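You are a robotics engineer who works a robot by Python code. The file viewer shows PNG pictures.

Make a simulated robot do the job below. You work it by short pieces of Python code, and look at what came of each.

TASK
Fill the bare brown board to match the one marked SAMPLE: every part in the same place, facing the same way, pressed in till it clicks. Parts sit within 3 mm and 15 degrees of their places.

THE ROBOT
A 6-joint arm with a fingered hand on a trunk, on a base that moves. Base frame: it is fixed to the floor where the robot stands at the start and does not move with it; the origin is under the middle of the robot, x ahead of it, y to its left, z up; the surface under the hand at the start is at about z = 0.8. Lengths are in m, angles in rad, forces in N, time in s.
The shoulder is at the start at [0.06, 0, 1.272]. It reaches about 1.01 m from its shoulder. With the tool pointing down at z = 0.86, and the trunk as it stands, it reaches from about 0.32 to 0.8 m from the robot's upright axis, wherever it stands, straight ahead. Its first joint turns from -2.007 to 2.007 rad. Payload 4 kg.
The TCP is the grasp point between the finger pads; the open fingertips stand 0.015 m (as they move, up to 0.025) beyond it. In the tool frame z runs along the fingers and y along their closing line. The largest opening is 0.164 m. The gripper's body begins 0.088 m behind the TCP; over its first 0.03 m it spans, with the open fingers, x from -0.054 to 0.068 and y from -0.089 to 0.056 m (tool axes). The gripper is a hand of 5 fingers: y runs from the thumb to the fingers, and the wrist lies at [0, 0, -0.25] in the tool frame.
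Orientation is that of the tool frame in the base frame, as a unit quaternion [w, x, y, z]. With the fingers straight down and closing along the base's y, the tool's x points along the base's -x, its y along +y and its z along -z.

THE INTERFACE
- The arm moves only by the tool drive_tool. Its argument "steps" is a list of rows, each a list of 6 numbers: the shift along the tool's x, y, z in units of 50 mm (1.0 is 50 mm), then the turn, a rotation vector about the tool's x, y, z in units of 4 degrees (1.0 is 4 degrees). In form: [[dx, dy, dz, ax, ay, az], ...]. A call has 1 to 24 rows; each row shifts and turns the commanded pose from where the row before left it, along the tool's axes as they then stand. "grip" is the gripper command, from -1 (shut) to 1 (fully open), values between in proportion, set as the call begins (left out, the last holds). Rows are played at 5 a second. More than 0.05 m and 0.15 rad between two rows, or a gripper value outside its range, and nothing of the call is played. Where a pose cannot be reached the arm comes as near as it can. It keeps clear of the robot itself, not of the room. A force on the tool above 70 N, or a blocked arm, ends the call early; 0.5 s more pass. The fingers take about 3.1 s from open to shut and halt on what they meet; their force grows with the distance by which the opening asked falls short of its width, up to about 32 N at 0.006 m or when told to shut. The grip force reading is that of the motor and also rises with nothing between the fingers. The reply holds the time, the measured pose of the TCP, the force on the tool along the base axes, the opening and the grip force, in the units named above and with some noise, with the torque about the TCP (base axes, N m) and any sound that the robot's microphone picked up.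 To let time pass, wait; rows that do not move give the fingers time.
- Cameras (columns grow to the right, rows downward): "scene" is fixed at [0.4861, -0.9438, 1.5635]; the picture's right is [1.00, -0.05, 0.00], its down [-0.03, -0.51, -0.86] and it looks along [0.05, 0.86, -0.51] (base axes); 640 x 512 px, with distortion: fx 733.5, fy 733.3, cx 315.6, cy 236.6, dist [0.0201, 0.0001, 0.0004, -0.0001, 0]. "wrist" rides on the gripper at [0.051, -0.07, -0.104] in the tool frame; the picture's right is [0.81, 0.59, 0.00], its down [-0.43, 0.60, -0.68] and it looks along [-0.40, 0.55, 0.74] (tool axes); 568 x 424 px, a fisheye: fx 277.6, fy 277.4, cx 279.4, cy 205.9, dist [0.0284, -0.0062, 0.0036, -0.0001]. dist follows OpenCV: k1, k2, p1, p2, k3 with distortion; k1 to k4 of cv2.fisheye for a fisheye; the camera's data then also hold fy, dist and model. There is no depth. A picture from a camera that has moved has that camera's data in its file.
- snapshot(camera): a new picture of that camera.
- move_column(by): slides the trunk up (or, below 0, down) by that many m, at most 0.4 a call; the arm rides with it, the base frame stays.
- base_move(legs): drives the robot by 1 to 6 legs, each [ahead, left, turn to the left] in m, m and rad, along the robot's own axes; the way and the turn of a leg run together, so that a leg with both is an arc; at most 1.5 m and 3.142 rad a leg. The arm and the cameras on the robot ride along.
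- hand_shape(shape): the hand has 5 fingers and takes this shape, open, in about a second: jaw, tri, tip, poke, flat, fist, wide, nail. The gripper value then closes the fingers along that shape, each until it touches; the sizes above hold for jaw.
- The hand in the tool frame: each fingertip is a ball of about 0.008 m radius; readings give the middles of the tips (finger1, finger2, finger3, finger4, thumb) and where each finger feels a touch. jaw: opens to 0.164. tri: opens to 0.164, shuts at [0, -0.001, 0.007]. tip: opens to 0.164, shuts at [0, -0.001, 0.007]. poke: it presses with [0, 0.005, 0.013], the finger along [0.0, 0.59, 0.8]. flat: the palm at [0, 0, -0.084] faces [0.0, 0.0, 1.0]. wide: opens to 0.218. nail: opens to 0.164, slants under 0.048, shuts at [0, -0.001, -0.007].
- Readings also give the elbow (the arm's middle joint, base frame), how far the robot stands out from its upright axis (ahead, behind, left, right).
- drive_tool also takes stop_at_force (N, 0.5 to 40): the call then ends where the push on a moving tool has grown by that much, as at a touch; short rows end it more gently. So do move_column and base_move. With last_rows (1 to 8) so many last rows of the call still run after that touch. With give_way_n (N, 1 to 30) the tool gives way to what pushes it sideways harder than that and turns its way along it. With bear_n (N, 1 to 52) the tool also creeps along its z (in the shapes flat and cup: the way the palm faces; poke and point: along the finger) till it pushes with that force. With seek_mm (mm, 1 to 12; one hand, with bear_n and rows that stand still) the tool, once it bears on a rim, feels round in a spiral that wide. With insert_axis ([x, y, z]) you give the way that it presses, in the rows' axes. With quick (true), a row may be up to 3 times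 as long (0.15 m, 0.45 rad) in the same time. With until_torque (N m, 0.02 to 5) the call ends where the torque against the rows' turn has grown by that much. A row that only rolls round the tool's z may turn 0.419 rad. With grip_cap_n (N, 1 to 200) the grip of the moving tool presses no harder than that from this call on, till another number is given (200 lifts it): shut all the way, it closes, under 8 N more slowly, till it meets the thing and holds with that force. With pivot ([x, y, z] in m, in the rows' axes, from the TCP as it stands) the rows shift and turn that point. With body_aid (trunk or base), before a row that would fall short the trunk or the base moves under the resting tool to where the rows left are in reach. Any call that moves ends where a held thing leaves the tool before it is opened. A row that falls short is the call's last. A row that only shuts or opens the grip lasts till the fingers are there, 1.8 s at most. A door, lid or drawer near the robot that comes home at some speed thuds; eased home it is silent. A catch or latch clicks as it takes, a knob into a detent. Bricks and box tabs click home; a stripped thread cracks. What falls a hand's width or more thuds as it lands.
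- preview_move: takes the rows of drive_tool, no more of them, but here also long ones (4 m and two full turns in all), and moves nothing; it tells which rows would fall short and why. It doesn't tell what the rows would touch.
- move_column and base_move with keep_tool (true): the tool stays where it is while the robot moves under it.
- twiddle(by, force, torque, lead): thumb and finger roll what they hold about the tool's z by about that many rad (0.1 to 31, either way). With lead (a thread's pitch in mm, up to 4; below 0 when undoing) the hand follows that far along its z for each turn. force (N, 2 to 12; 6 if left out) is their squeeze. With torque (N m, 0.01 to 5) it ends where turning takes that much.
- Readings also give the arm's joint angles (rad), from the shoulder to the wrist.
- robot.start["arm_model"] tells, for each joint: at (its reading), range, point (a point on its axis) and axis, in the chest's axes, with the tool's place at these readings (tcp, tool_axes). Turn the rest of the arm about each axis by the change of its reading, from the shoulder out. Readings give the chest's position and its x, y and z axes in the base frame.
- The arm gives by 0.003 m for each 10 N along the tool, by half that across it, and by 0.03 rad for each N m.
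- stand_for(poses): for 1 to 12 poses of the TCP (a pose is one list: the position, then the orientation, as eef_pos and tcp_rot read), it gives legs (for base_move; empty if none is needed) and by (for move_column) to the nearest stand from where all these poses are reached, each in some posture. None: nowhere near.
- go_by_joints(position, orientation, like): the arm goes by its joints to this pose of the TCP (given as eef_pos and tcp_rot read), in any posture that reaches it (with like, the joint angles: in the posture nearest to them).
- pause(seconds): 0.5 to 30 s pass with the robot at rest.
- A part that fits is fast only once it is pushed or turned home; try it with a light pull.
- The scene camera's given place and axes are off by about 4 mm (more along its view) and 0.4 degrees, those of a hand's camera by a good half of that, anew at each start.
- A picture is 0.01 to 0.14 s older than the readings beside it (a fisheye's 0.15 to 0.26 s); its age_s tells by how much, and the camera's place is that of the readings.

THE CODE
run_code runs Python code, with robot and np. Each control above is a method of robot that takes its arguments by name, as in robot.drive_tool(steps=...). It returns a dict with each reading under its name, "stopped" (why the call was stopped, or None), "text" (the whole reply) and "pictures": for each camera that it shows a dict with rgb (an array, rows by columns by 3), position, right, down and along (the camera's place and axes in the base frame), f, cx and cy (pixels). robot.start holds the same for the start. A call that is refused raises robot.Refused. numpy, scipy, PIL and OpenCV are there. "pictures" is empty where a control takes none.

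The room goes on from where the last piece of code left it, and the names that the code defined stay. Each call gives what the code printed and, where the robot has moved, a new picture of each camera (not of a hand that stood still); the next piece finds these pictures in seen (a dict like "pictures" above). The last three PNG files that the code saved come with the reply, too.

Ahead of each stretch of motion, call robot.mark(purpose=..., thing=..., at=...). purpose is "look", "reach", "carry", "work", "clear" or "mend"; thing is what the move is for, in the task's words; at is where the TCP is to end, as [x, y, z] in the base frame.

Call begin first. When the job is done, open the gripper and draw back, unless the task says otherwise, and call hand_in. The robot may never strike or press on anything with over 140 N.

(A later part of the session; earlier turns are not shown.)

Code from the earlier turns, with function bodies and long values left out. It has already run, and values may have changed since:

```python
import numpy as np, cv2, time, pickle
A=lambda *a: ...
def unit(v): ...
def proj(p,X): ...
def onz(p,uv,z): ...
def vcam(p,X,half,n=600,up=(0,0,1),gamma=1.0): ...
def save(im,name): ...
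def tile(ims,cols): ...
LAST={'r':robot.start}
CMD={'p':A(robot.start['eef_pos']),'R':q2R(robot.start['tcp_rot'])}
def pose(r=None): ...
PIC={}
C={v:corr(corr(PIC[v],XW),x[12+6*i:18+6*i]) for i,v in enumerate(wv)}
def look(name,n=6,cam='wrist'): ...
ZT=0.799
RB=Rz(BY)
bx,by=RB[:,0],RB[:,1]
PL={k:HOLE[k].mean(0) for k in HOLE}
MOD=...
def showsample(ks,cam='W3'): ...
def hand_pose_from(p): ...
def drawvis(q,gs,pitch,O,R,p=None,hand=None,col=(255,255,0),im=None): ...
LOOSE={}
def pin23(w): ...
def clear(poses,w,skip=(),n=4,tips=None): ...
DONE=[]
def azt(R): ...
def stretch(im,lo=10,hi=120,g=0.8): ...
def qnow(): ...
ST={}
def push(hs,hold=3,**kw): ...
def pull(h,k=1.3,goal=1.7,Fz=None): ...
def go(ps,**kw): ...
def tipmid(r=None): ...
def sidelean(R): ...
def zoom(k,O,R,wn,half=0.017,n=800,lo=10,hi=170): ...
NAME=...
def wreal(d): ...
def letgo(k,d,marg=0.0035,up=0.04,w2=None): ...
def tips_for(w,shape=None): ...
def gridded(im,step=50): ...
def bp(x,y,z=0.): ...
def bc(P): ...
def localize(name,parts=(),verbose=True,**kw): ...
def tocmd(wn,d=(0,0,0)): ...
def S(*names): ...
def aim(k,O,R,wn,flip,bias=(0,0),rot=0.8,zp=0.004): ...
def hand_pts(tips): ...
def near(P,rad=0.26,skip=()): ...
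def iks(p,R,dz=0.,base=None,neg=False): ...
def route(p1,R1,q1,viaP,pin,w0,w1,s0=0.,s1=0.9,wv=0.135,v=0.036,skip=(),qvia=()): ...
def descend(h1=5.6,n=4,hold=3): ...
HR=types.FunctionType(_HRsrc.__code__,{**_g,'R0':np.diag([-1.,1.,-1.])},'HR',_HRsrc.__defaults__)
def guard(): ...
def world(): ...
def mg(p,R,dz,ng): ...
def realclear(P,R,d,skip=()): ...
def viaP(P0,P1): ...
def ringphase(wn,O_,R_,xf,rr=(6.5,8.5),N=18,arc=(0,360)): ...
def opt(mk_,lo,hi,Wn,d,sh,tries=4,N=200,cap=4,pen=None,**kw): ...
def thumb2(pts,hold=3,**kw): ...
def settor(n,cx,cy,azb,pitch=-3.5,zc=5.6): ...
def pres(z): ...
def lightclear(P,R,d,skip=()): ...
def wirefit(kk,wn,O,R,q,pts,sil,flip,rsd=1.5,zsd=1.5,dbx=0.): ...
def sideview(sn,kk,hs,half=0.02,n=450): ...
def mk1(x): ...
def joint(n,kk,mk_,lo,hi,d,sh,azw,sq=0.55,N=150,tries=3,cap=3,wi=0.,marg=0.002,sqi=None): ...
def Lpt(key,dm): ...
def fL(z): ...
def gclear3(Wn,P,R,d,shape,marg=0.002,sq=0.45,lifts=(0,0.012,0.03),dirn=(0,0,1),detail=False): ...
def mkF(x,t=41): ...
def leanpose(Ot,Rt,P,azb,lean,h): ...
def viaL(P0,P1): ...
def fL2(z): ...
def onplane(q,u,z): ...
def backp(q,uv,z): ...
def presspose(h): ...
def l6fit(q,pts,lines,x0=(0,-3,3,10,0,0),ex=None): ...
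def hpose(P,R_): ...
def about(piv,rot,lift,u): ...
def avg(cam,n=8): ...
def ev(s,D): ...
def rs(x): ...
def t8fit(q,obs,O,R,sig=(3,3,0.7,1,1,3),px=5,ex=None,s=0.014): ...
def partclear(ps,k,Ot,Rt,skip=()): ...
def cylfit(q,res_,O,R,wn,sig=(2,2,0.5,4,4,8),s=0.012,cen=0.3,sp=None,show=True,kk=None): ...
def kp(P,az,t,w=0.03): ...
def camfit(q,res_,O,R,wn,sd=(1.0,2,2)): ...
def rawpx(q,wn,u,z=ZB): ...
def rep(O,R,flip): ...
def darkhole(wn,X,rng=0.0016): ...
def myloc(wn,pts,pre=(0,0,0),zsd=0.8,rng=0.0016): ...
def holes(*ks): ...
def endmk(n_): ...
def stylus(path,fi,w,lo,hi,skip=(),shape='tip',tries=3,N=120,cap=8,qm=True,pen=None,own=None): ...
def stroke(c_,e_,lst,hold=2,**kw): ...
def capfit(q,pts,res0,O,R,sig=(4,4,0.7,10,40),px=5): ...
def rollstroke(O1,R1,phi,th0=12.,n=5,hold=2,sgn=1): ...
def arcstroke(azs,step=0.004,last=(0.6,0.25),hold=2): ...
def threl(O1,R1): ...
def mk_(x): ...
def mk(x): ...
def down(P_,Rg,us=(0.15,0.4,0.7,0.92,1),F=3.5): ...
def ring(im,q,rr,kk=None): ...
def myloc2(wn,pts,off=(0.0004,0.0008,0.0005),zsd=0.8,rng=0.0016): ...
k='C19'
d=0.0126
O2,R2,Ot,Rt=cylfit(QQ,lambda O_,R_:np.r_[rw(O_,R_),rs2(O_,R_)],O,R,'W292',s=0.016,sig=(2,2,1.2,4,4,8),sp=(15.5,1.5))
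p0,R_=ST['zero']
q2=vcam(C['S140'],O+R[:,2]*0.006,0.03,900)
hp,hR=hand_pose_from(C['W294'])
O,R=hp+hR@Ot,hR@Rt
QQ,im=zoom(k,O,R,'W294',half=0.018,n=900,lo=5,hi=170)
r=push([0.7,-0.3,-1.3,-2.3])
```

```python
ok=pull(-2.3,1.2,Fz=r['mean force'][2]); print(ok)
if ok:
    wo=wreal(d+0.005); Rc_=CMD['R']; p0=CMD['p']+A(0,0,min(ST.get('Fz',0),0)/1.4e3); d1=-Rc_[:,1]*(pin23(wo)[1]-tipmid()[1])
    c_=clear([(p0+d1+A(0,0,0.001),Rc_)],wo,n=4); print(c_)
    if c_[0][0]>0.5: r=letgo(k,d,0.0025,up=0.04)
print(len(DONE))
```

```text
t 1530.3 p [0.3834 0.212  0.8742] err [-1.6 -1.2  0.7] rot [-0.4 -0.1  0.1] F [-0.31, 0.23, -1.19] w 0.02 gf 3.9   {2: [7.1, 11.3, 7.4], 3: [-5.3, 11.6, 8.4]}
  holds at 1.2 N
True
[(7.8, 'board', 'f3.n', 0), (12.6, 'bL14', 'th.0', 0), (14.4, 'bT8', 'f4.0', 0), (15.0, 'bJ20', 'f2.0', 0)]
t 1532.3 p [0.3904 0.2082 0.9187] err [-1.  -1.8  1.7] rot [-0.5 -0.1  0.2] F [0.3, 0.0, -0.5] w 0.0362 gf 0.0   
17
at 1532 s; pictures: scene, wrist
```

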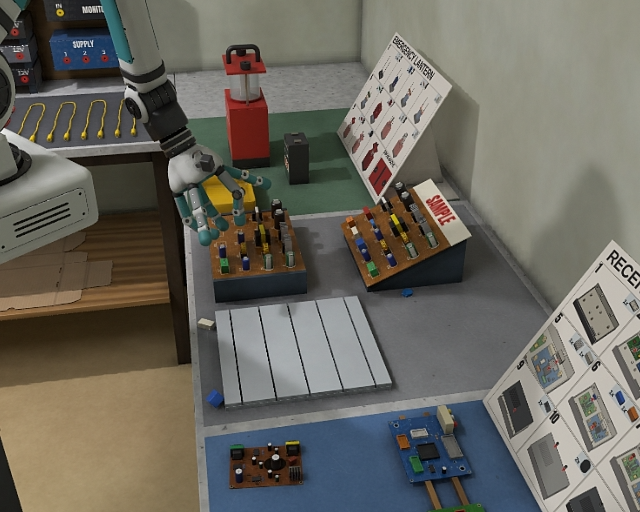

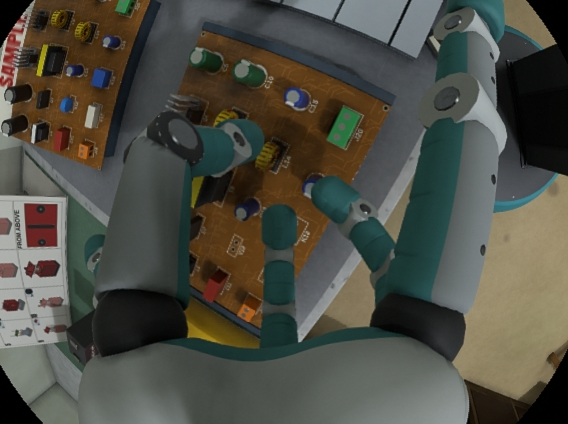

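```python
guard(); k='V12'; n0='V12'; L=LOOSE[n0]
print(MOD[k], np.round(bc(L['O']),1), np.round(RB.T@L['R'],2))
for kk in ('F17','K18'): print(kk,MOD[kk],np.round(bc(LOOSE[kk]['O']),1),np.round(RB.T@LOOSE[kk]['R'],2))
look('S141',12,'scene')
c0=L['O']+L['R'][:,2]*0.009
q2=vcam(C['S141'],c0,0.05,800); q2['rgb']=stretch(q2['rgb'],5,170,0.75)
im=drawvis(q2,MOD[k]['g'],MOD[k]['pitch'],L['O'],L['R'])
save(np.concatenate([gridded(q2['rgb']),im],1),'a.png')
save(tile(showsample(['V12','F17','K18']),3),'b.png')
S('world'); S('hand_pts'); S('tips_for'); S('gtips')
```

```text
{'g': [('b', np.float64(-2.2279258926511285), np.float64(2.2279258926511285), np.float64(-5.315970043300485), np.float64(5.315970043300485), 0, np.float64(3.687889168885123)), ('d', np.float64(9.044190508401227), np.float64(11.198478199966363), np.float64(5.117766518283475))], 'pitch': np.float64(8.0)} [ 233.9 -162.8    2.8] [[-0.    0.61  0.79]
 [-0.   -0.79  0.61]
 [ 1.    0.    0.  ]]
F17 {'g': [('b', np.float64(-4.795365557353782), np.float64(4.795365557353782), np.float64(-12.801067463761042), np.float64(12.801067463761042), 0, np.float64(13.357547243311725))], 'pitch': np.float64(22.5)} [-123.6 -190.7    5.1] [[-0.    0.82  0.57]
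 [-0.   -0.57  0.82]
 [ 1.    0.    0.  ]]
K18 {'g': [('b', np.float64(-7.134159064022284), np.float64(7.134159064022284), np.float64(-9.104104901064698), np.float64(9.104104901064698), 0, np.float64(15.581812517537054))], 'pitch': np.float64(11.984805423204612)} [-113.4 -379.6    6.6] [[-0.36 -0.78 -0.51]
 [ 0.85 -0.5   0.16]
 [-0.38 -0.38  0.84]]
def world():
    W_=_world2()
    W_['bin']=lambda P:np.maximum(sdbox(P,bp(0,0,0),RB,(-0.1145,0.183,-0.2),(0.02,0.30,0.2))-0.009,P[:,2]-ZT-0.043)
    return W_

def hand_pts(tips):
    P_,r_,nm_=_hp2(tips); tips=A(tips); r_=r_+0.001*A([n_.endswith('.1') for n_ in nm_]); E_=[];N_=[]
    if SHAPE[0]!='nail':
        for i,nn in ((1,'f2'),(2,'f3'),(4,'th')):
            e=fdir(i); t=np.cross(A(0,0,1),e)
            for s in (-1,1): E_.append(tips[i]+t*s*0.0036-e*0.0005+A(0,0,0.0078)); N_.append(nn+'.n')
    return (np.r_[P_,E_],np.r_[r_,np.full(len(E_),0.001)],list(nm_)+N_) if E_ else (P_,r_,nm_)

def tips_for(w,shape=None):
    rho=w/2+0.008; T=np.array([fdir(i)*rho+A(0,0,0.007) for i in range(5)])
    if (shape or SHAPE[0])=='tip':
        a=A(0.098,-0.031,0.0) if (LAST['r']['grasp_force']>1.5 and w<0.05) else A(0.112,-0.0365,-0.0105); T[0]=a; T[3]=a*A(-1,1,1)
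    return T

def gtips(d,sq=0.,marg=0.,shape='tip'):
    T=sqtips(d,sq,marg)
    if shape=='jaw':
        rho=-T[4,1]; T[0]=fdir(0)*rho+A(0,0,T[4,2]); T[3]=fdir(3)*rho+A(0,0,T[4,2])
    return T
at 1532 s; pictures: a.png, b.png
```

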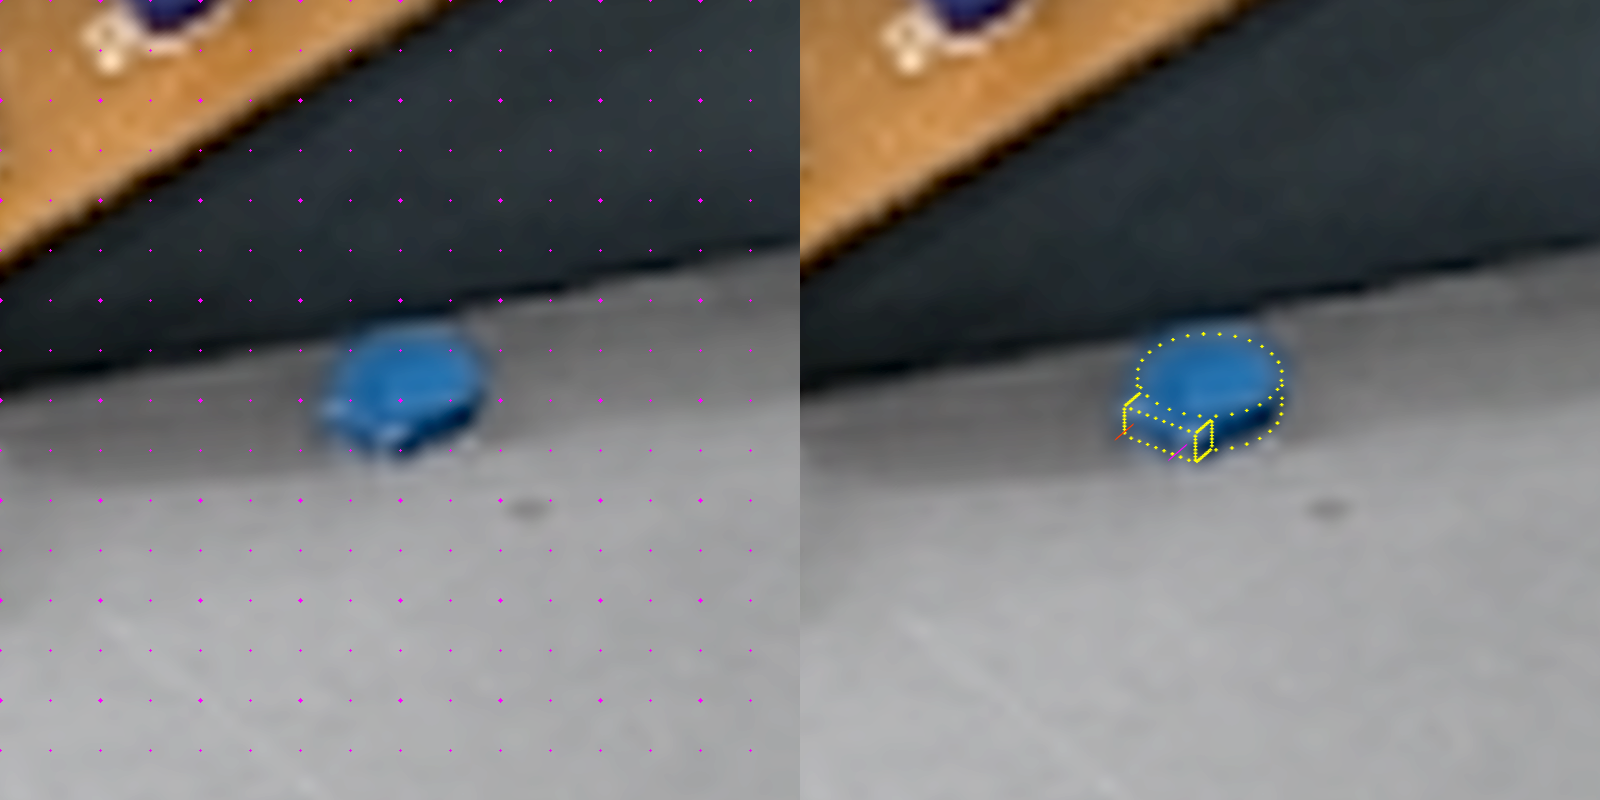

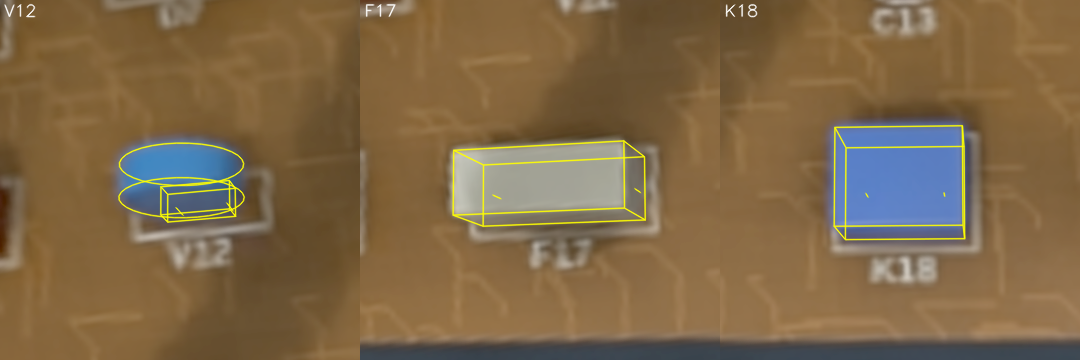

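```python
print(MOD['J16'],MOD['J20'],{kk:np.round(bc(PL[kk])[:2]) for kk in PL})
def nailtips(w):
    T_=tips_for(w,'jaw'); a=A(0.112,-0.0365,-0.0105); T_[0]=a; T_[3]=a*A(-1,1,1); return T_
def nailclear(P,azw,w=0.04,skip=('table','V12'),Wn=None,tilt=0,side=0):
    T_=nailtips(w); Pp_,r_,nm=hand_pts(T_); R_=HR(azw,tilt,side); X=P+(Pp_-A(0,0,0.015))@R_.T; link=A([n_[-1] in '12' for n_ in nm]); out=[]
    for kk,f in (Wn or near(P,0.3,skip)).items():
        e=f(X)-r_-0.0012*link; i=e.argmin(); out.append((round(float(e[i])*1e3,1),kk,nm[i]))
    return sorted(out)[:3]
Wn=near(bp(220,-190,0),0.35,('table','V12'))
for (x,y) in [(210,-176),(200,-185),(215,-190),(230,-195),(200,-200),(215,-210),(240,-210),(215,-225),(215,-240)]:
    cl=[(az,nailclear(bp(x,y,0),az+6.9,Wn=Wn)[0][0]) for az in range(0,360,10)]
    print((x,y),[(a,int(c)) for a,c in cl if c>1])
print('pedestal')
Wn=near(bp(-80,93,60),0.3,('table','V12','bJ16'))
print([(az,int(nailclear(bp(-79,93,45.5+15.5),az+6.9,Wn=Wn)[0][0])) for az in range(0,360,10)])
```

```text
{'g': [('b', -6.15, 6.15, -8.45, 8.45, 0, 15.5)], 'pitch': np.float64(7.6)} {'g': [('b', -6.15, 6.15, -12.2, 12.2, 0, 15.5)], 'pitch': np.float64(15.180773886960706)} {'C1': array([40., 92.]), 'C2': array([40., 50.]), 'Q3': array([40.,  4.]), 'Q4': array([ 40., -44.]), 'C5': array([ 40., -89.]), 'L6': array([-0., 92.]), 'D7': array([-0., 49.]), 'T8': array([-0., -0.]), 'L9': array([ -0., -50.]), 'C10': array([ -0., -91.]), 'C11': array([-40.,  90.]), 'V12': array([-40.,  46.]), 'C13': array([-40.,   4.]), 'L14': array([-40., -42.]), 'C15': array([-40., -88.]), 'J16': array([-78.,  93.]), 'F17': array([-78.,  50.]), 'K18': array([-78.,   4.]), 'C19': array([-78., -38.]), 'J20': array([-78., -84.])}
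(210, -176) []
(200, -185) []
(215, -190) []
(230, -195) []
(200, -200) []
(215, -210) []
(240, -210) []
(215, -225) [(20, 6), (60, 2), (70, 3), (80, 3), (90, 3), (100, 1), (130, 1), (140, 5), (150, 2), (230, 1), (240, 3), (280, 3), (290, 3)]
(215, -240) [(20, 11), (30, 3), (40, 3), (50, 3), (60, 3), (70, 3), (80, 3), (90, 3), (100, 3), (110, 3), (120, 3), (130, 4), (140, 16), (150, 15), (160, 4), (230, 4), (240, 7), (250, 3), (260, 3), (270, 3), (280, 3), (290, 3), (300, 3)]
pedestal
[(0, 4), (10, 2), (20, 0), (30, 0), (40, 0), (50, 0), (60, 1), (70, 5), (80, 3), (90, 0), (100, 1), (110, -1), (120, 8), (130, 9), (140, 5), (150, 2), (160, 1), (170, 0), (180, 0), (190, 0), (200, 1), (210, 3), (220, 7), (230, 0), (240, 2), (250, -1), (260, 1), (270, 11), (280, 7), (290, 3), (300, 1), (310, 0), (320, 0), (330, 0), (340, 0), (350, 2)]
at 1532 s; pictures: none, as the robot has not moved
```

```python
path=[(268,-170,16),(264,-152,10),(261,-147,9),(250,-153,9),(235,-168,9),(225,-190,9),(220,-220,9)]
import inspect
x4=stylus(path,3,0.03,(200,0,0),(300,45,35),own='V12')
x1=stylus(path,0,0.03,(240,0,-35),(340,45,0),own='V12')
print(np.round(A(LAST['r']['fingertips'])*1e3,1))
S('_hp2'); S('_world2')
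```

```text
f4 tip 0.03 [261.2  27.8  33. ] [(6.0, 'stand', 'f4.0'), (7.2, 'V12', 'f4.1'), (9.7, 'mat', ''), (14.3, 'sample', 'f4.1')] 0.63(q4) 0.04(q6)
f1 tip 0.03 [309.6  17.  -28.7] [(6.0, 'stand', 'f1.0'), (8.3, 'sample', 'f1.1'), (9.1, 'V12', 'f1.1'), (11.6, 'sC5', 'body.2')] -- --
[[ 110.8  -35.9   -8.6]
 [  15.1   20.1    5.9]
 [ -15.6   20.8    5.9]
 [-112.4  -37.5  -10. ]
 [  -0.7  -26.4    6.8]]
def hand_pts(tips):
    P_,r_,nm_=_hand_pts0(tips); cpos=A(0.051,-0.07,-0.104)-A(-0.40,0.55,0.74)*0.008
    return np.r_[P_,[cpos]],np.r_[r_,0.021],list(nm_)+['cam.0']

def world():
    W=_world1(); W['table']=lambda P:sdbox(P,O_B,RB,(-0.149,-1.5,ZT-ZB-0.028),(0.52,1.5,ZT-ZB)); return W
at 1532 s; pictures: none, as the robot has not moved
```

```python
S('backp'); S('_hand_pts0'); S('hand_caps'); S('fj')
for u in [(100,372),(300,340),(500,300),(700,258)]:
    X=onz(q2,A(u),ZT); print(np.round(bc(X),1),end=' ')
print()
T4=tips_for(0.03,'tip')[3]
def drawhand(q,im,p_,R_,T_,col=(0,255,255)):
    P_,r_,nm=hand_pts(T_); X=p_+P_@R_.T; U=proj(q,X)
    for u,x_,rr in zip(U,X,r_):
        if np.isfinite(u).all() and abs(u).max()<3000: cv2.circle(im,(int(u[0]),int(u[1])),max(1,int(rr*q['f']/np.linalg.norm(x_-q['position']))),col,1)
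    return im
qs=vcam(C['S141'],bp(250,-190,30),0.16,900); ims=[]
for x_,P_ in (((261,28,33),(261,-147,9)),((261,28,33),(222,-205,9))):
    R_=HR(*x_); p_=bp(*P_)-R_@T4; ims.append(drawhand(qs,qs['rgb'].copy(),p_,R_,tips_for(0.03,'tip')))
save(np.concatenate(ims,1),'a.png')
```

```text
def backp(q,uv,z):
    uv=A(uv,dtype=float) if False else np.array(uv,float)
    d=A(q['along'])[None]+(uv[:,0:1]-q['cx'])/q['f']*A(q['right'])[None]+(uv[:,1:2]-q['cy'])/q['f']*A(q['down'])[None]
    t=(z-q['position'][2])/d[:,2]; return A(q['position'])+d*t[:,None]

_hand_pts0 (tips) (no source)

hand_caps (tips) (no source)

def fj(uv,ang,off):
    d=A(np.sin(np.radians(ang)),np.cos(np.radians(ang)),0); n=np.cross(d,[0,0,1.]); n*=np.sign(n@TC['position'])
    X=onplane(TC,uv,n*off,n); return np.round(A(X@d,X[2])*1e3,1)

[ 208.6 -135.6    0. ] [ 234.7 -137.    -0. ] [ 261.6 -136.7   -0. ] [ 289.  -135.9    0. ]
at 1532 s; pictures: a.png
```

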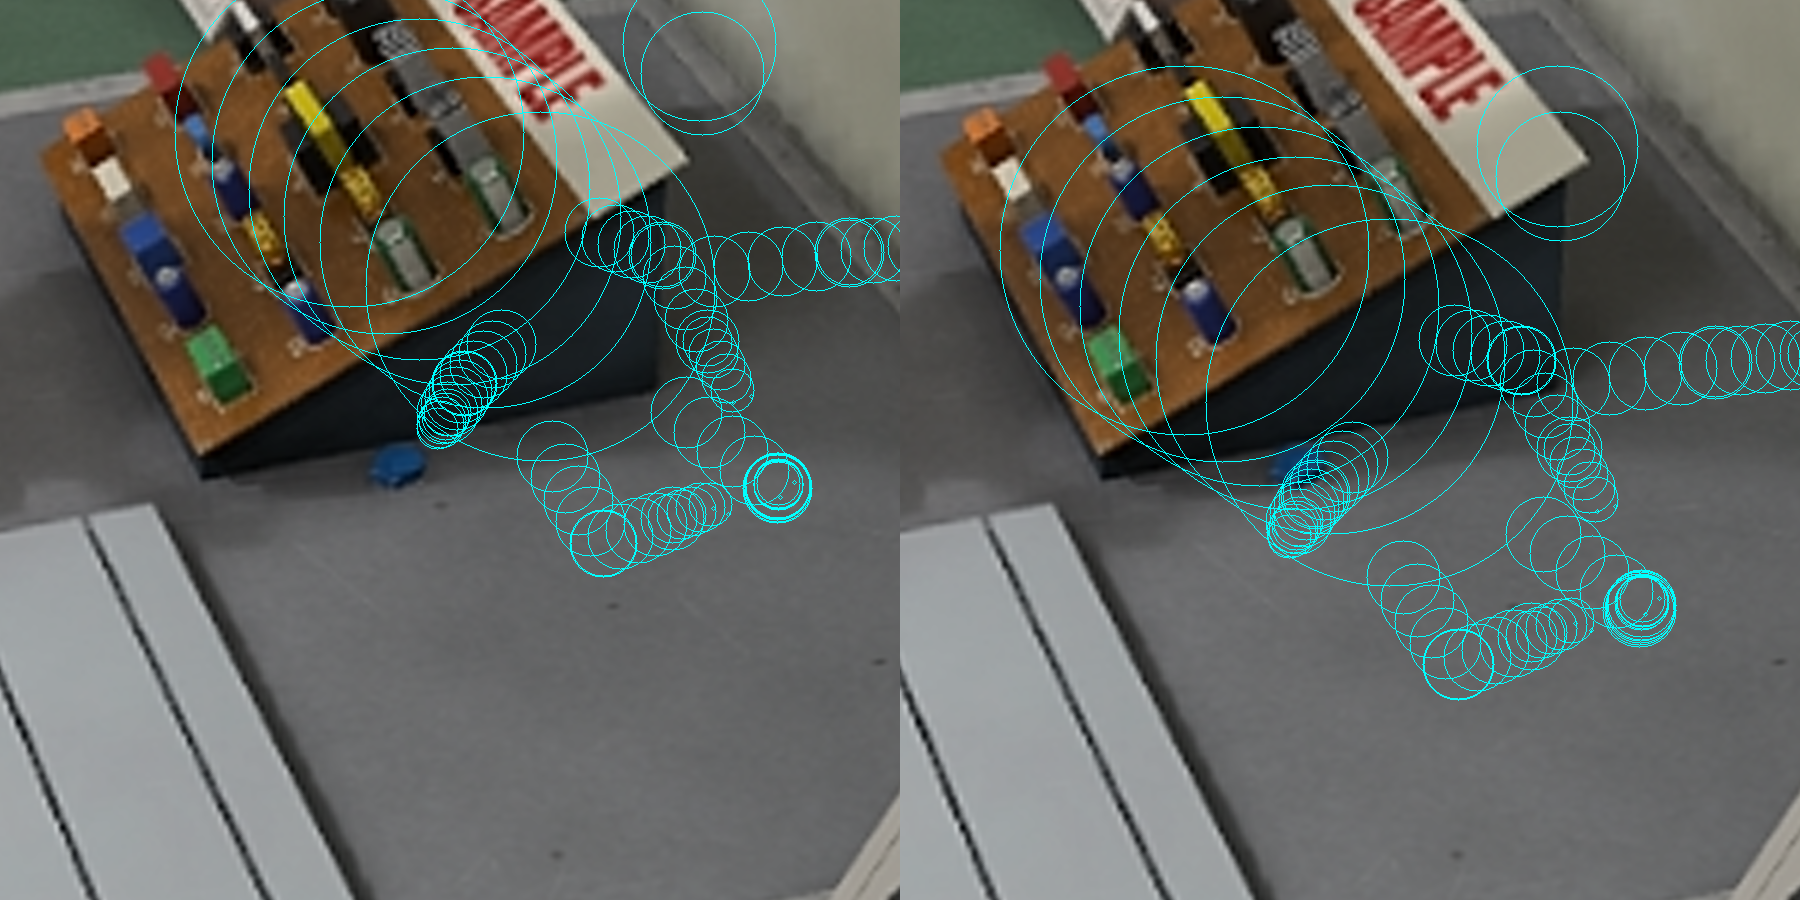

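```python
T_=tips_for(0.03,'tip'); P_,r_,nm=hand_pts(T_)
for p__,rr,n_ in zip(P_,r_,nm):
    if n_[:2]=='f4': print(n_,np.round(p__*1e3),round(rr*1e3,1),end='; ')
print()
i0=[i for i,n_ in enumerate(nm) if n_=='f4.0']; e_last=unit(P_[i0[-1]]-P_[i0[0]])
for x_ in [(261,28,33),(261,20,18),(250,25,20),(240,25,20),(250,30,28),(240,30,28),(230,30,25),(270,25,28)]:
    R_=HR(*x_); e=RB.T@R_@e_last; print(x_,'link az %.0f elev %.0f'%(np.degrees(np.arctan2(e[1],e[0])),np.degrees(np.arcsin(e[2]))),end=' ')
    stylus(path,3,0.03,A(x_)-0.01,A(x_)+0.01,own='V12',tries=1,N=1)
im=cv2.resize(PIC['W283']['rgb'][0:140,400:540],None,fx=6,fy=6,interpolation=cv2.INTER_CUBIC); im2=cv2.resize(PIC['W283']['rgb'][190:330,40:180],None,fx=6,fy=6,interpolation=cv2.INTER_CUBIC)
save(np.concatenate([im,im2],1),'a.png')
```

```text
f4.0 [-112.  -36.  -10.] 8.0; f4.0 [-109.  -35.  -14.] 9.0; f4.0 [-105.  -34.  -18.] 9.0; f4.0 [-102.  -33.  -22.] 9.0; f4.0 [-99. -32. -26.] 9.0; f4.1 [-99. -32. -26.] 11.5; f4.1 [-93. -30. -33.] 11.5; f4.1 [-87. -28. -40.] 11.5; f4.1 [-81. -26. -47.] 11.5; f4.1 [-75. -25. -54.] 11.5; f4.2 [-75. -25. -54.] 12.0; f4.2 [-67. -22. -62.] 12.0; f4.2 [-58. -19. -71.] 12.0; f4.2 [-50. -16. -79.] 12.0; f4.2 [-41. -13. -88.] 12.0; 
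(261, 28, 33) link az -95 elev 49 f4 tip 0.03 [261.  28.  33.] [(6.0, 'stand', 'f4.0'), (7.1, 'V12', 'f4.1'), (9.3, 'mat', ''), (14.4, 'sample', 'f4.1')] 0.62(q4) 0.04(q6)
(261, 20, 18) link az -70 elev 51 f4 tip 0.03 [261.  20.  18.] [(-11.6, 'wall', 'f1.0'), (-4.9, 'mat', ''), (6.0, 'stand', 'f4.0'), (8.2, 'V12', 'f4.1')] 1.02(q5) 0.33(q4)
(250, 25, 20) link az -86 elev 48 f4 tip 0.03 [250.  25.  20.] [(-6.7, 'mat', ''), (6.0, 'stand', 'f4.0'), (7.1, 'V12', 'f4.1'), (13.7, 'wall', 'f1.0')] 1.19(q5) 0.86(q4)
(240, 25, 20) link az -96 elev 48 f4 tip 0.03 [240.  25.  20.] [(-6.7, 'mat', ''), (6.0, 'stand', 'f4.0'), (6.8, 'V12', 'f4.1'), (15.1, 'sample', 'f4.1')] 1.20(q3) 0.70(q6)
(250, 30, 28) link az -99 elev 46 f4 tip 0.03 [250.  30.  28.] [(0.1, 'mat', ''), (6.0, 'stand', 'f4.0'), (6.4, 'V12', 'f4.1'), (15.6, 'sample', 'f4.1')] 0.51(q4) -0.01(q6)
(240, 30, 28) link az -109 elev 46 f4 tip 0.03 [240.  30.  28.] [(0.1, 'mat', ''), (6.0, 'stand', 'f4.0'), (6.2, 'V12', 'f4.1'), (13.4, 'sample', 'f4.1')] -0.08(q4) 0.41(q6)
(230, 30, 25) link az -115 elev 45 f4 tip 0.03 [230.  30.  25.] [(-4.2, 'mat', ''), (6.0, 'V12', 'f4.1'), (6.0, 'stand', 'f4.0'), (12.3, 'sample', 'f4.1')] -0.16(q4) 0.57(q6)
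(270, 25, 28) link az -77 elev 51 f4 tip 0.03 [270.  25.  28.] [(-4.2, 'wall', 'f1.0'), (5.6, 'mat', ''), (6.0, 'stand', 'f4.0'), (7.1, 'sample', 'th.2')] 1.08(q5) 0.44(q6)
at 1532 s; pictures: a.png
```

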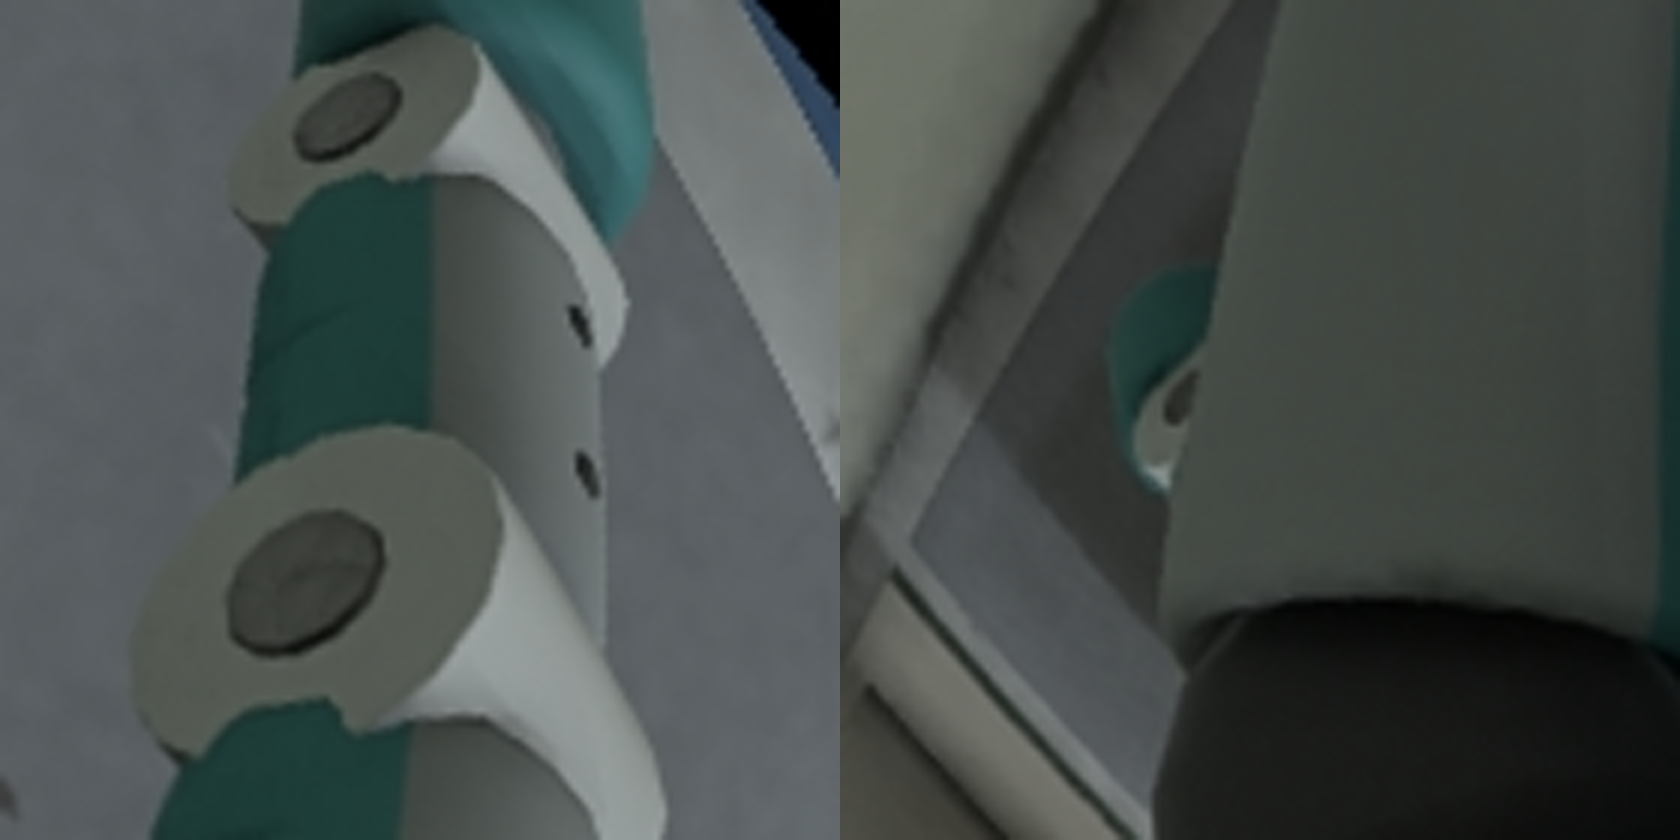

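```python
cam_s=A(C['S141']['position'])
def vis_(x_,tipP=(261,-147,9),tg=((243,-156,5),(261,-147,6))):
    R_=HR(*x_); X=bp(*tipP)+(P_-T4)@R_.T; m=A([not n_.startswith('f4') for n_ in nm]); out=[]
    for t_ in tg:
        t_=bp(*t_); e=unit(cam_s-t_); dd=X-t_; out.append((np.linalg.norm(dd-np.outer(dd@e,e),axis=1)-r_)[m].min()*1e3)
    return out
for x_ in [(261,28,33),(262,18,26),(258,15,22),(265,20,30),(268,22,34),(275,25,40),(270,15,32)]:
    R_=HR(*x_); e=RB.T@R_@e_last; print(x_,'link az %.0f elev %.0f'%(np.degrees(np.arctan2(e[1],e[0])),np.degrees(np.arcsin(e[2]))),np.round(vis_(x_)),end=' ')
    stylus(path,3,0.03,A(x_)-0.01,A(x_)+0.01,own='V12',tries=1,N=1)
x4=stylus(path,3,0.03,(230,0,0),(300,45,45),own='V12',cap=6,pen=lambda x_:-0.3*min(vis_(x_)[1],10),tries=4); print(vis_(x4))
```

```text
Traceback (most recent call last):
  File "code665", line 8, in <module>
    R_=HR(*x_); e=RB.T@R_@e_last; print(x_,'link az %.0f elev %.0f'%(np.degrees(np.arctan2(e[1],e[0])),np.degrees(np.arcsin(e[2]))),np.round(vis_(x_)),end=' ')
                                                                                                                                             ~~~~^^^^
  File "code665", line 5, in vis_
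    t_=bp(*t_); e=unit(cam_s-t_); dd=X-t_; out.append((np.linalg.norm(dd-np.outer(dd@e,e),axis=1)-r_)[m].min()*1e3)
                                                      ~~~~~~~~~~~~~~~~~~~~~~~~~~~~~~~~~~~~~~~~~~~~~~~^^^
IndexError: arrays used as indices must be of integer (or boolean) type
at 1532 s; pictures: none, as the robot has not moved
```

```python
def vis_(x_,tipP=(261,-147,9),tg=((243,-156,5),(261,-147,6))):
    R_=HR(*x_); X=bp(*tipP)+(P_-T4)@R_.T; m=np.array([not n_.startswith('f4') for n_ in nm]); out=[]
    for t_ in tg:
        t_=bp(*t_); e=unit(cam_s-t_); dd=X-t_; out.append((np.linalg.norm(dd-np.outer(dd@e,e),axis=1)-r_)[m].min()*1e3)
    return out
for x_ in [(261,28,33),(262,18,26),(258,15,22),(265,20,30),(268,22,34),(275,25,40),(270,15,32)]:
    R_=HR(*x_); e=RB.T@R_@e_last; print(x_,'link az %.0f elev %.0f'%(np.degrees(np.arctan2(e[1],e[0])),np.degrees(np.arcsin(e[2]))),np.round(vis_(x_)),end=' ')
    stylus(path,3,0.03,A(x_)-0.01,A(x_)+0.01,own='V12',tries=1,N=1)
x4=stylus(path,3,0.03,(230,0,0),(300,45,45),own='V12',cap=6,pen=lambda x_:-0.3*min(vis_(x_)[1],10),tries=4); print(vis_(x4))
```

```text
(261, 28, 33) link az -95 elev 49 [15.  2.] f4 tip 0.03 [261.  28.  33.] [(6.0, 'stand', 'f4.0'), (7.1, 'V12', 'f4.1'), (9.3, 'mat', ''), (14.4, 'sample', 'f4.1')] 0.62(q4) 0.04(q6)
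(262, 18, 26) link az -79 elev 57 [48. 34.] f4 tip 0.03 [262.  18.  26.] [(0.0, 'wall', 'f1.0'), (6.0, 'stand', 'f4.0'), (8.8, 'V12', 'f4.1'), (9.5, 'sample', 'th.2')] 1.20(q3) 0.56(q4)
(258, 15, 22) link az -74 elev 57 [54. 40.] f4 tip 0.03 [258.  15.  22.] [(-2.7, 'wall', 'f1.0'), (6.0, 'stand', 'f4.0'), (6.4, 'mat', ''), (9.0, 'V12', 'f4.1')] 1.14(q3) 0.05(q4)
(265, 20, 30) link az -83 elev 56 [42. 28.] f4 tip 0.03 [265.  20.  30.] [(4.9, 'wall', 'f1.0'), (5.0, 'sample', 'th.2'), (6.0, 'stand', 'f4.0'), (8.6, 'V12', 'f4.1')] 1.25(q5) 0.32(q6)
(268, 22, 34) link az -88 elev 55 [35. 22.] f4 tip 0.03 [268.  22.  34.] [(3.3, 'sample', 'th.2'), (6.0, 'stand', 'f4.0'), (8.4, 'V12', 'f4.1'), (10.6, 'wall', 'f1.0')] 0.86(q4) -0.07(q6)
(275, 25, 40) link az -91 elev 53 [27. 14.] f4 tip 0.03 [275.  25.  40.] [(2.3, 'sample', 'th.2'), (6.0, 'stand', 'f4.0'), (7.9, 'V12', 'f4.1'), (13.1, 'mat', '')] 0.68(q4) 0.19(q6)
(270, 15, 32) link az -79 elev 62 [54. 41.] f4 tip 0.03 [270.  15.  32.] [(-7.9, 'sample', 'th.2'), (1.9, 'wall', 'f1.0'), (6.0, 'stand', 'f4.0'), (9.5, 'V12', 'f4.1')] 1.25(q3) 0.40(q6)
f4 tip 0.03 [252.1  16.4  25.7] [(6.0, 'stand', 'f4.0'), (8.3, 'sample', 'f4.1'), (8.9, 'V12', 'f4.1'), (11.1, 'mat', '')] 1.03(q6) -0.11(q4)
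[np.float64(40.13783591410646), np.float64(25.9700343460535)]
at 1532 s; pictures: none, as the robot has not moved
```

```python
w_=0.0362; xs=(252,17,27); stylus(path,3,w_,A(xs)-0.01,A(xs)+0.01,own='V12',tries=1,N=1)
R1=HR(*xs); T4=tips_for(w_,'tip')[3]
P1=bp(268,-166,17); p1=P1-R1@T4; q1,m=iks(p1,R1,neg=False); print(np.round(q1,2),m,np.round(qnow(),2))
P0=CMD['p']+CMD['R']@T4; print(np.round(bc(P0)))
pin=tipmid(); Pa=CMD['p']+CMD['R']@pin; Pb=p1+R1@pin; print(np.round(bc(Pa)),np.round(bc(Pb)))
ps=route(p1,R1,q1,[(0.2,bp(-10,-120,135)),(0.55,bp(170,-290,120)),(0.85,Pb+A(0,0,0.03)-by*0.035-bx*0.01)],pin,w_,w_,s0=0.,s1=0.85,wv=0.135,v=0.036)
for p_,R_ in ps: print(np.round(bc(p_+R_@T4)),np.round(azt(R_)),round(sidelean(R_)),end=' | ')
```

```text
f4 tip 0.0362 [252.  17.  27.] [(6.0, 'stand', 'f4.0'), (8.0, 'sample', 'f4.1'), (8.8, 'V12', 'f4.1'), (11.2, 'mat', '')] 1.05(q6) -0.08(q4)
[0.59 1.2  0.   1.34 0.12 0.05 2.03] 0.9701943291975361 [-0.34  0.74  0.    2.16 -1.17  0.6  -0.46]
[ 16.  35. 145.]
[-79. -36. 102.] [ 338. -270.   35.]
23 rows every row is in reach [(9.0, 'table', 'f4.0', 22), (13.5, 'V12', 'f4.0', 22), (18.3, 'wall', 'f1.0', 22), (22.6, 'sample', 'f4.1', 22)]
[ 25.  21. 151.] [149.  31.] -1 | [ 43. -14. 164.] [139.  29.] -5 | [ 59. -58. 177.] [126.  25.] -9 | [  70. -102.  187.] [113.  22.] -12 | [  76. -146.  193.] [100.  17.] -15 | [  76. -188.  193.] [86. 13.] -16 | [  72. -227.  190.] [72.  9.] -16 | [  65. -263.  185.] [58.  5.] -16 | [  56. -295.  179.] [44.  1.] -15 | [  47. -321.  171.] [31. -3.] -13 | [  38. -341.  162.] [17. -6.] -11 | [  33. -353.  151.] [ 4. -9.] -8 | [  32. -356.  139.] [ -8. -11.] -4 | [  37. -352.  126.] [-21. -12.] 1 | [  49. -337.  113.] [-33. -12.] 6 | [  71. -314.   99.] [-45. -11.] 11 | [ 102. -290.   84.] [-58.  -9.]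 17 | [ 140. -266.   70.] [-71.  -5.] 22 | [ 181. -242.   58.] [-85.   1.] 25 | [ 221. -221.   50.] [-100.    9.] 27 | [ 254. -203.   47.] [-115.   17.] 26 | [ 268. -181.   28.] [-118.   19.] 26 | [ 268. -166.   17.] [-116.   19.] 26 |
at 1532 s; pictures: scene, wrist
```

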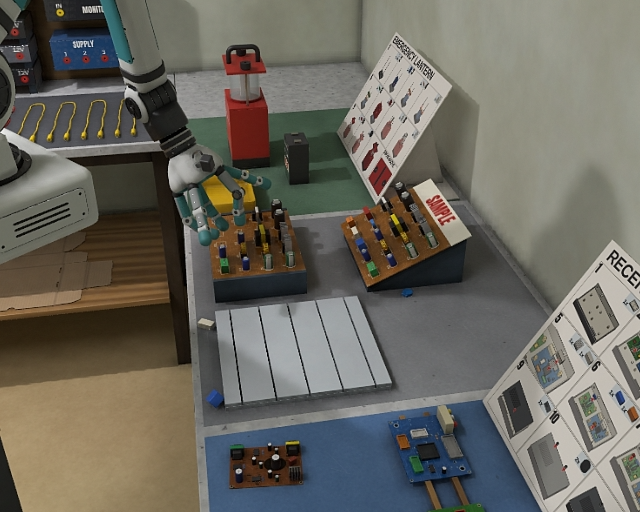

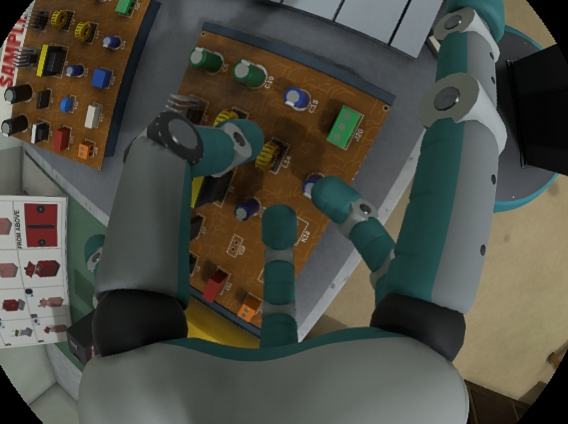

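```python
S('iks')
import itertools
for xs in itertools.product((235,245,255),(10,18,26,32),(22,30,38)):
    R_=HR(*xs); o=[]
    for Pq in ((261,-147,9),(220,-220,9)):
        q_,m=iks(bp(*Pq)-R_@T4,R_,neg=False); o.append(np.round(q_[4:],2).tolist() if q_ is not None else None)
    c=clear([(bp(*Pq)-R_@T4+A(0,0,0.002),R_) for Pq in path],w_,skip=('V12','stand'),n=6); c=[(a,b,c_) for a,b,c_,_ in c if not(b=='table' and c_=='f4.0')][:2]
    if c[0][0]>2: print(xs,o,c,np.round(vis_(xs)))
```

```text
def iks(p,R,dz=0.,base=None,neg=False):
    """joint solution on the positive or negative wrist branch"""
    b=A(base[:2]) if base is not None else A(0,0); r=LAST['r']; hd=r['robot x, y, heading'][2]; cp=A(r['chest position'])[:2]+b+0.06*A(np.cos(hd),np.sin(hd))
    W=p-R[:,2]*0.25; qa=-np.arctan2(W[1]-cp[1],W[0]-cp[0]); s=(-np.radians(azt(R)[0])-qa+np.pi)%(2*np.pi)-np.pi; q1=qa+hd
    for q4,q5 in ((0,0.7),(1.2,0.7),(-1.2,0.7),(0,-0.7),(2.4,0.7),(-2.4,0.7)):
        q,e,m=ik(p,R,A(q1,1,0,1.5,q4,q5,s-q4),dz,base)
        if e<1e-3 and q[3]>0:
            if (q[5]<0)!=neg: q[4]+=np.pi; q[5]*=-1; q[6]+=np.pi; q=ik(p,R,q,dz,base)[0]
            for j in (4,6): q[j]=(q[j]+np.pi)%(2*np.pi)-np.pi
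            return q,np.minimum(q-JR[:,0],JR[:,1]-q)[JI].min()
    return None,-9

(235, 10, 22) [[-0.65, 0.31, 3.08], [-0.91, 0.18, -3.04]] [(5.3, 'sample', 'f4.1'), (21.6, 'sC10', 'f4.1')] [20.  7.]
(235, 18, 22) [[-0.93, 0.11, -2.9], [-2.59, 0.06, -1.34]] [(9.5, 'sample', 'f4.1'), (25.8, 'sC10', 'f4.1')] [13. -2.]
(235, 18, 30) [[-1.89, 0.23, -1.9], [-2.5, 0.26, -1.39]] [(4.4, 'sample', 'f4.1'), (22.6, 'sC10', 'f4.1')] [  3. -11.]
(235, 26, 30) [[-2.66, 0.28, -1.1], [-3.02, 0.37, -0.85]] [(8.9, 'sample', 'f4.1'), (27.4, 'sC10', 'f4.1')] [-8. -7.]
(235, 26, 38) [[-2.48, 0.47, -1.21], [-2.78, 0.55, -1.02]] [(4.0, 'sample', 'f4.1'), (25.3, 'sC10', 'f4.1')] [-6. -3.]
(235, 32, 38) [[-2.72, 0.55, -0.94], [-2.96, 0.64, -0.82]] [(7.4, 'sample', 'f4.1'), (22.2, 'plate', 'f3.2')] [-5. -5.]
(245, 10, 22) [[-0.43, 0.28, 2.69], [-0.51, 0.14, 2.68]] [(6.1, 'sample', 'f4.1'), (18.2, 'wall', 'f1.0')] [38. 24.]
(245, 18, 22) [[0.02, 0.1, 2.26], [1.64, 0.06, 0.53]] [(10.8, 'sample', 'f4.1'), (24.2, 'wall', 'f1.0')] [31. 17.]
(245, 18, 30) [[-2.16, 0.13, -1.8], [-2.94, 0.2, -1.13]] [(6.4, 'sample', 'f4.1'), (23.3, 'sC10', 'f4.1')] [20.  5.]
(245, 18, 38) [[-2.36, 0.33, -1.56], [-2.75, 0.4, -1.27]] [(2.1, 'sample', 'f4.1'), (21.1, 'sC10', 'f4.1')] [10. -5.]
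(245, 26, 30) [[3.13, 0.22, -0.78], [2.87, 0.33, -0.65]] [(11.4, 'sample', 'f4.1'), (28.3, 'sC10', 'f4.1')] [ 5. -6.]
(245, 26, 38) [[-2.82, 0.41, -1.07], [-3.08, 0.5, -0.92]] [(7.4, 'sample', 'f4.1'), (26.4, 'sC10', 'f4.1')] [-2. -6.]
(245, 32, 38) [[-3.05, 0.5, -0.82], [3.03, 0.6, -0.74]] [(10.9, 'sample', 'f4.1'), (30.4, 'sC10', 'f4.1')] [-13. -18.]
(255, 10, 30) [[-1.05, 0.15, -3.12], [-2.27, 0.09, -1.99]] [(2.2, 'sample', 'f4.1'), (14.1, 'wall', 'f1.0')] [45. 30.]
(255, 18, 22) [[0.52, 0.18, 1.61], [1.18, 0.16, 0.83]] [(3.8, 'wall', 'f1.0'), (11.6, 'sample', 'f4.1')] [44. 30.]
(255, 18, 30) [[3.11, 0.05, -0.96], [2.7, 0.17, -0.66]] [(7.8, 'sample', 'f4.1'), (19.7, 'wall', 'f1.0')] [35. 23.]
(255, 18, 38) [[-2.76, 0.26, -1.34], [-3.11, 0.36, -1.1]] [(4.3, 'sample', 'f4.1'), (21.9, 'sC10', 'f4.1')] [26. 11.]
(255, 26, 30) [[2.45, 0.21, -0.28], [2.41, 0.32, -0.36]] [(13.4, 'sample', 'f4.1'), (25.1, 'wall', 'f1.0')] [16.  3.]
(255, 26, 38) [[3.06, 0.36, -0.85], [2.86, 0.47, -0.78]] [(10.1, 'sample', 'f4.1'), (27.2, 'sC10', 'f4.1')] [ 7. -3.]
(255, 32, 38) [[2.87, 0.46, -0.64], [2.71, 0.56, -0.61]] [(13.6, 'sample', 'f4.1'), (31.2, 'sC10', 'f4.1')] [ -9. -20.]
at 1532 s; pictures: none, as the robot has not moved
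```

```python
xs=(243,16.5,30); R1=HR(*xs); stylus(path,3,w_,A(xs)-0.01,A(xs)+0.01,own='V12',tries=1,N=1); print(np.round(vis_(xs)))
P1=bp(267,-163,15); p1=P1-R1@T4; q1,m=iks(p1,R1,neg=False); print(np.round(q1,2),m)
Pb=p1+R1@pin; print(np.round(bc(Pa)),np.round(bc(Pb)))
ps=route(p1,R1,q1,[(0.2,bp(5,-135,135)),(0.55,bp(190,-285,115)),(0.87,Pb+A(0,0,0.02)-by*0.04-bx*0.01)],pin,w_,w_,s0=0.,s1=0.85,wv=0.135,v=0.036)
for p_,R_ in ps: print(np.round(bc(p_+R_@T4)),np.round(azt(R_)),round(sidelean(R_)),end=' | ')
```

```text
f4 tip 0.0362 [243.   16.5  30. ] [(4.8, 'sample', 'f4.1'), (6.0, 'stand', 'f4.0'), (9.1, 'V12', 'f4.1'), (14.4, 'mat', '')] 0.87(q6) 1.13(q3)
[18.  3.]
[ 0.55  1.16  0.    1.44 -1.83  0.14 -2.13] 0.8696653781770882
[-79. -36. 102.] [ 317. -277.   39.]
19 rows every row is in reach [(7.0, 'table', 'f4.0', 18), (10.8, 'V12', 'f4.0', 18), (18.3, 'sample', 'f4.1', 18), (22.0, 'stand', 'f4.0', 18)]
[ 23.  28. 148.] [154.  31.] 1 | [ 38.  10. 154.] [156.  30.] 3 | [ 57. -12. 161.] [159.  29.] 4 | [ 78. -34. 165.] [162.  29.] 5 | [ 99. -55. 162.] [165.  28.] 7 | [122. -76. 158.] [167.  27.] 8 | [144. -97. 154.] [170.  27.] 9 | [ 166. -117.  149.] [172.  27.] 10 | [ 187. -136.  143.] [176.  27.] 11 | [ 208. -152.  136.] [-180.   27.] 13 | [ 226. -164.  126.] [-173.   27.] 15 | [ 238. -168.  115.] [-166.   26.] 17 | [ 250. -174.  100.] [-158.   25.] 20 | [ 259. -180.   83.] [-151.   24.] 23 | [ 265. -187.   65.] [-143.   23.] 25 | [ 265. -195.   49.] [-135.   20.] 27 | [ 265. -196.   29.] [-129.   19.] 28 | [ 267. -173.   19.] [-127.   19.] 29 | [ 267. -163.   15.] [-126.   19.] 29 |
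at 1532 s; pictures: scene, wrist
```

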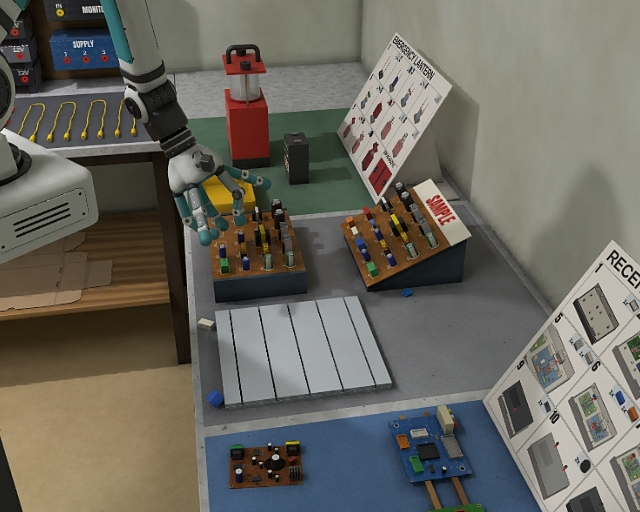

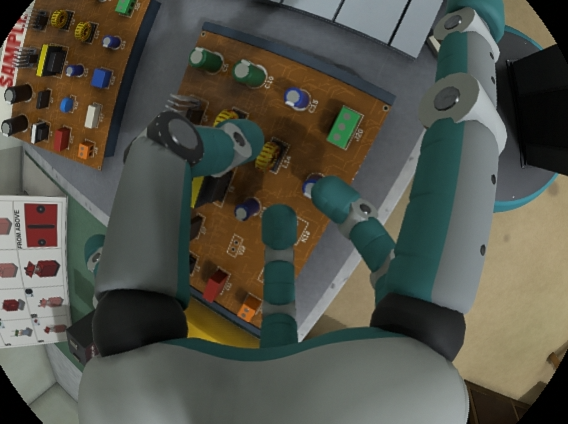

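```python
robot.mark(purpose='reach',thing=NAME[k],at=list(ps[-1][0]))
r=go(ps+[ps[-1]]*2)
look('S142',12,'scene'); look('W296',6); tocmd('W296')
def showtip(sn,c_,half=0.04,n=800):
    q=vcam(C[sn],c_,half,n); q['rgb']=stretch(q['rgb'],5,170,0.75); im=drawvis(q,MOD[k]['g'],MOD[k]['pitch'],L['O'],L['R'])
    X=CMD['p']+CMD['R']@A(LAST['r']['fingertips'])[3]; u=proj(q,X[None])[0]; cv2.circle(im,(int(u[0]),int(u[1])),int(0.008/half*n/2),(255,0,0),1)
    return q,np.concatenate([gridded(q['rgb']),im],1)
q2,im=showtip('S142',bp(252,-158,8)); save(im,'a.png')
q3,im=showtip('W296',bp(252,-158,8)); save(im,'b.png')
print(np.round(A(LAST['r']['fingertips'])[3]*1e3,1),np.round(bc(pose()[0]+pose()[1]@T4),1))
```

```text
t 1537.1 p [0.8051 0.0415 0.8492] err [-1.5 -1.2  0.6] rot [-0.2  0.3  0. ] F [0.19, 0.24, 0.0] w 0.0362 gf 0.0   
  q [0.546, 1.148, 0.0, 1.461, -1.838, 0.147, -2.126]
moved [ 1.7 -0.1 -0.5] [0. 0. 0.]
[-112.4  -37.5  -10. ] [ 265.2 -164.1   15.8]
at 1537 s; pictures: scene, wrist, a.png, b.png
```

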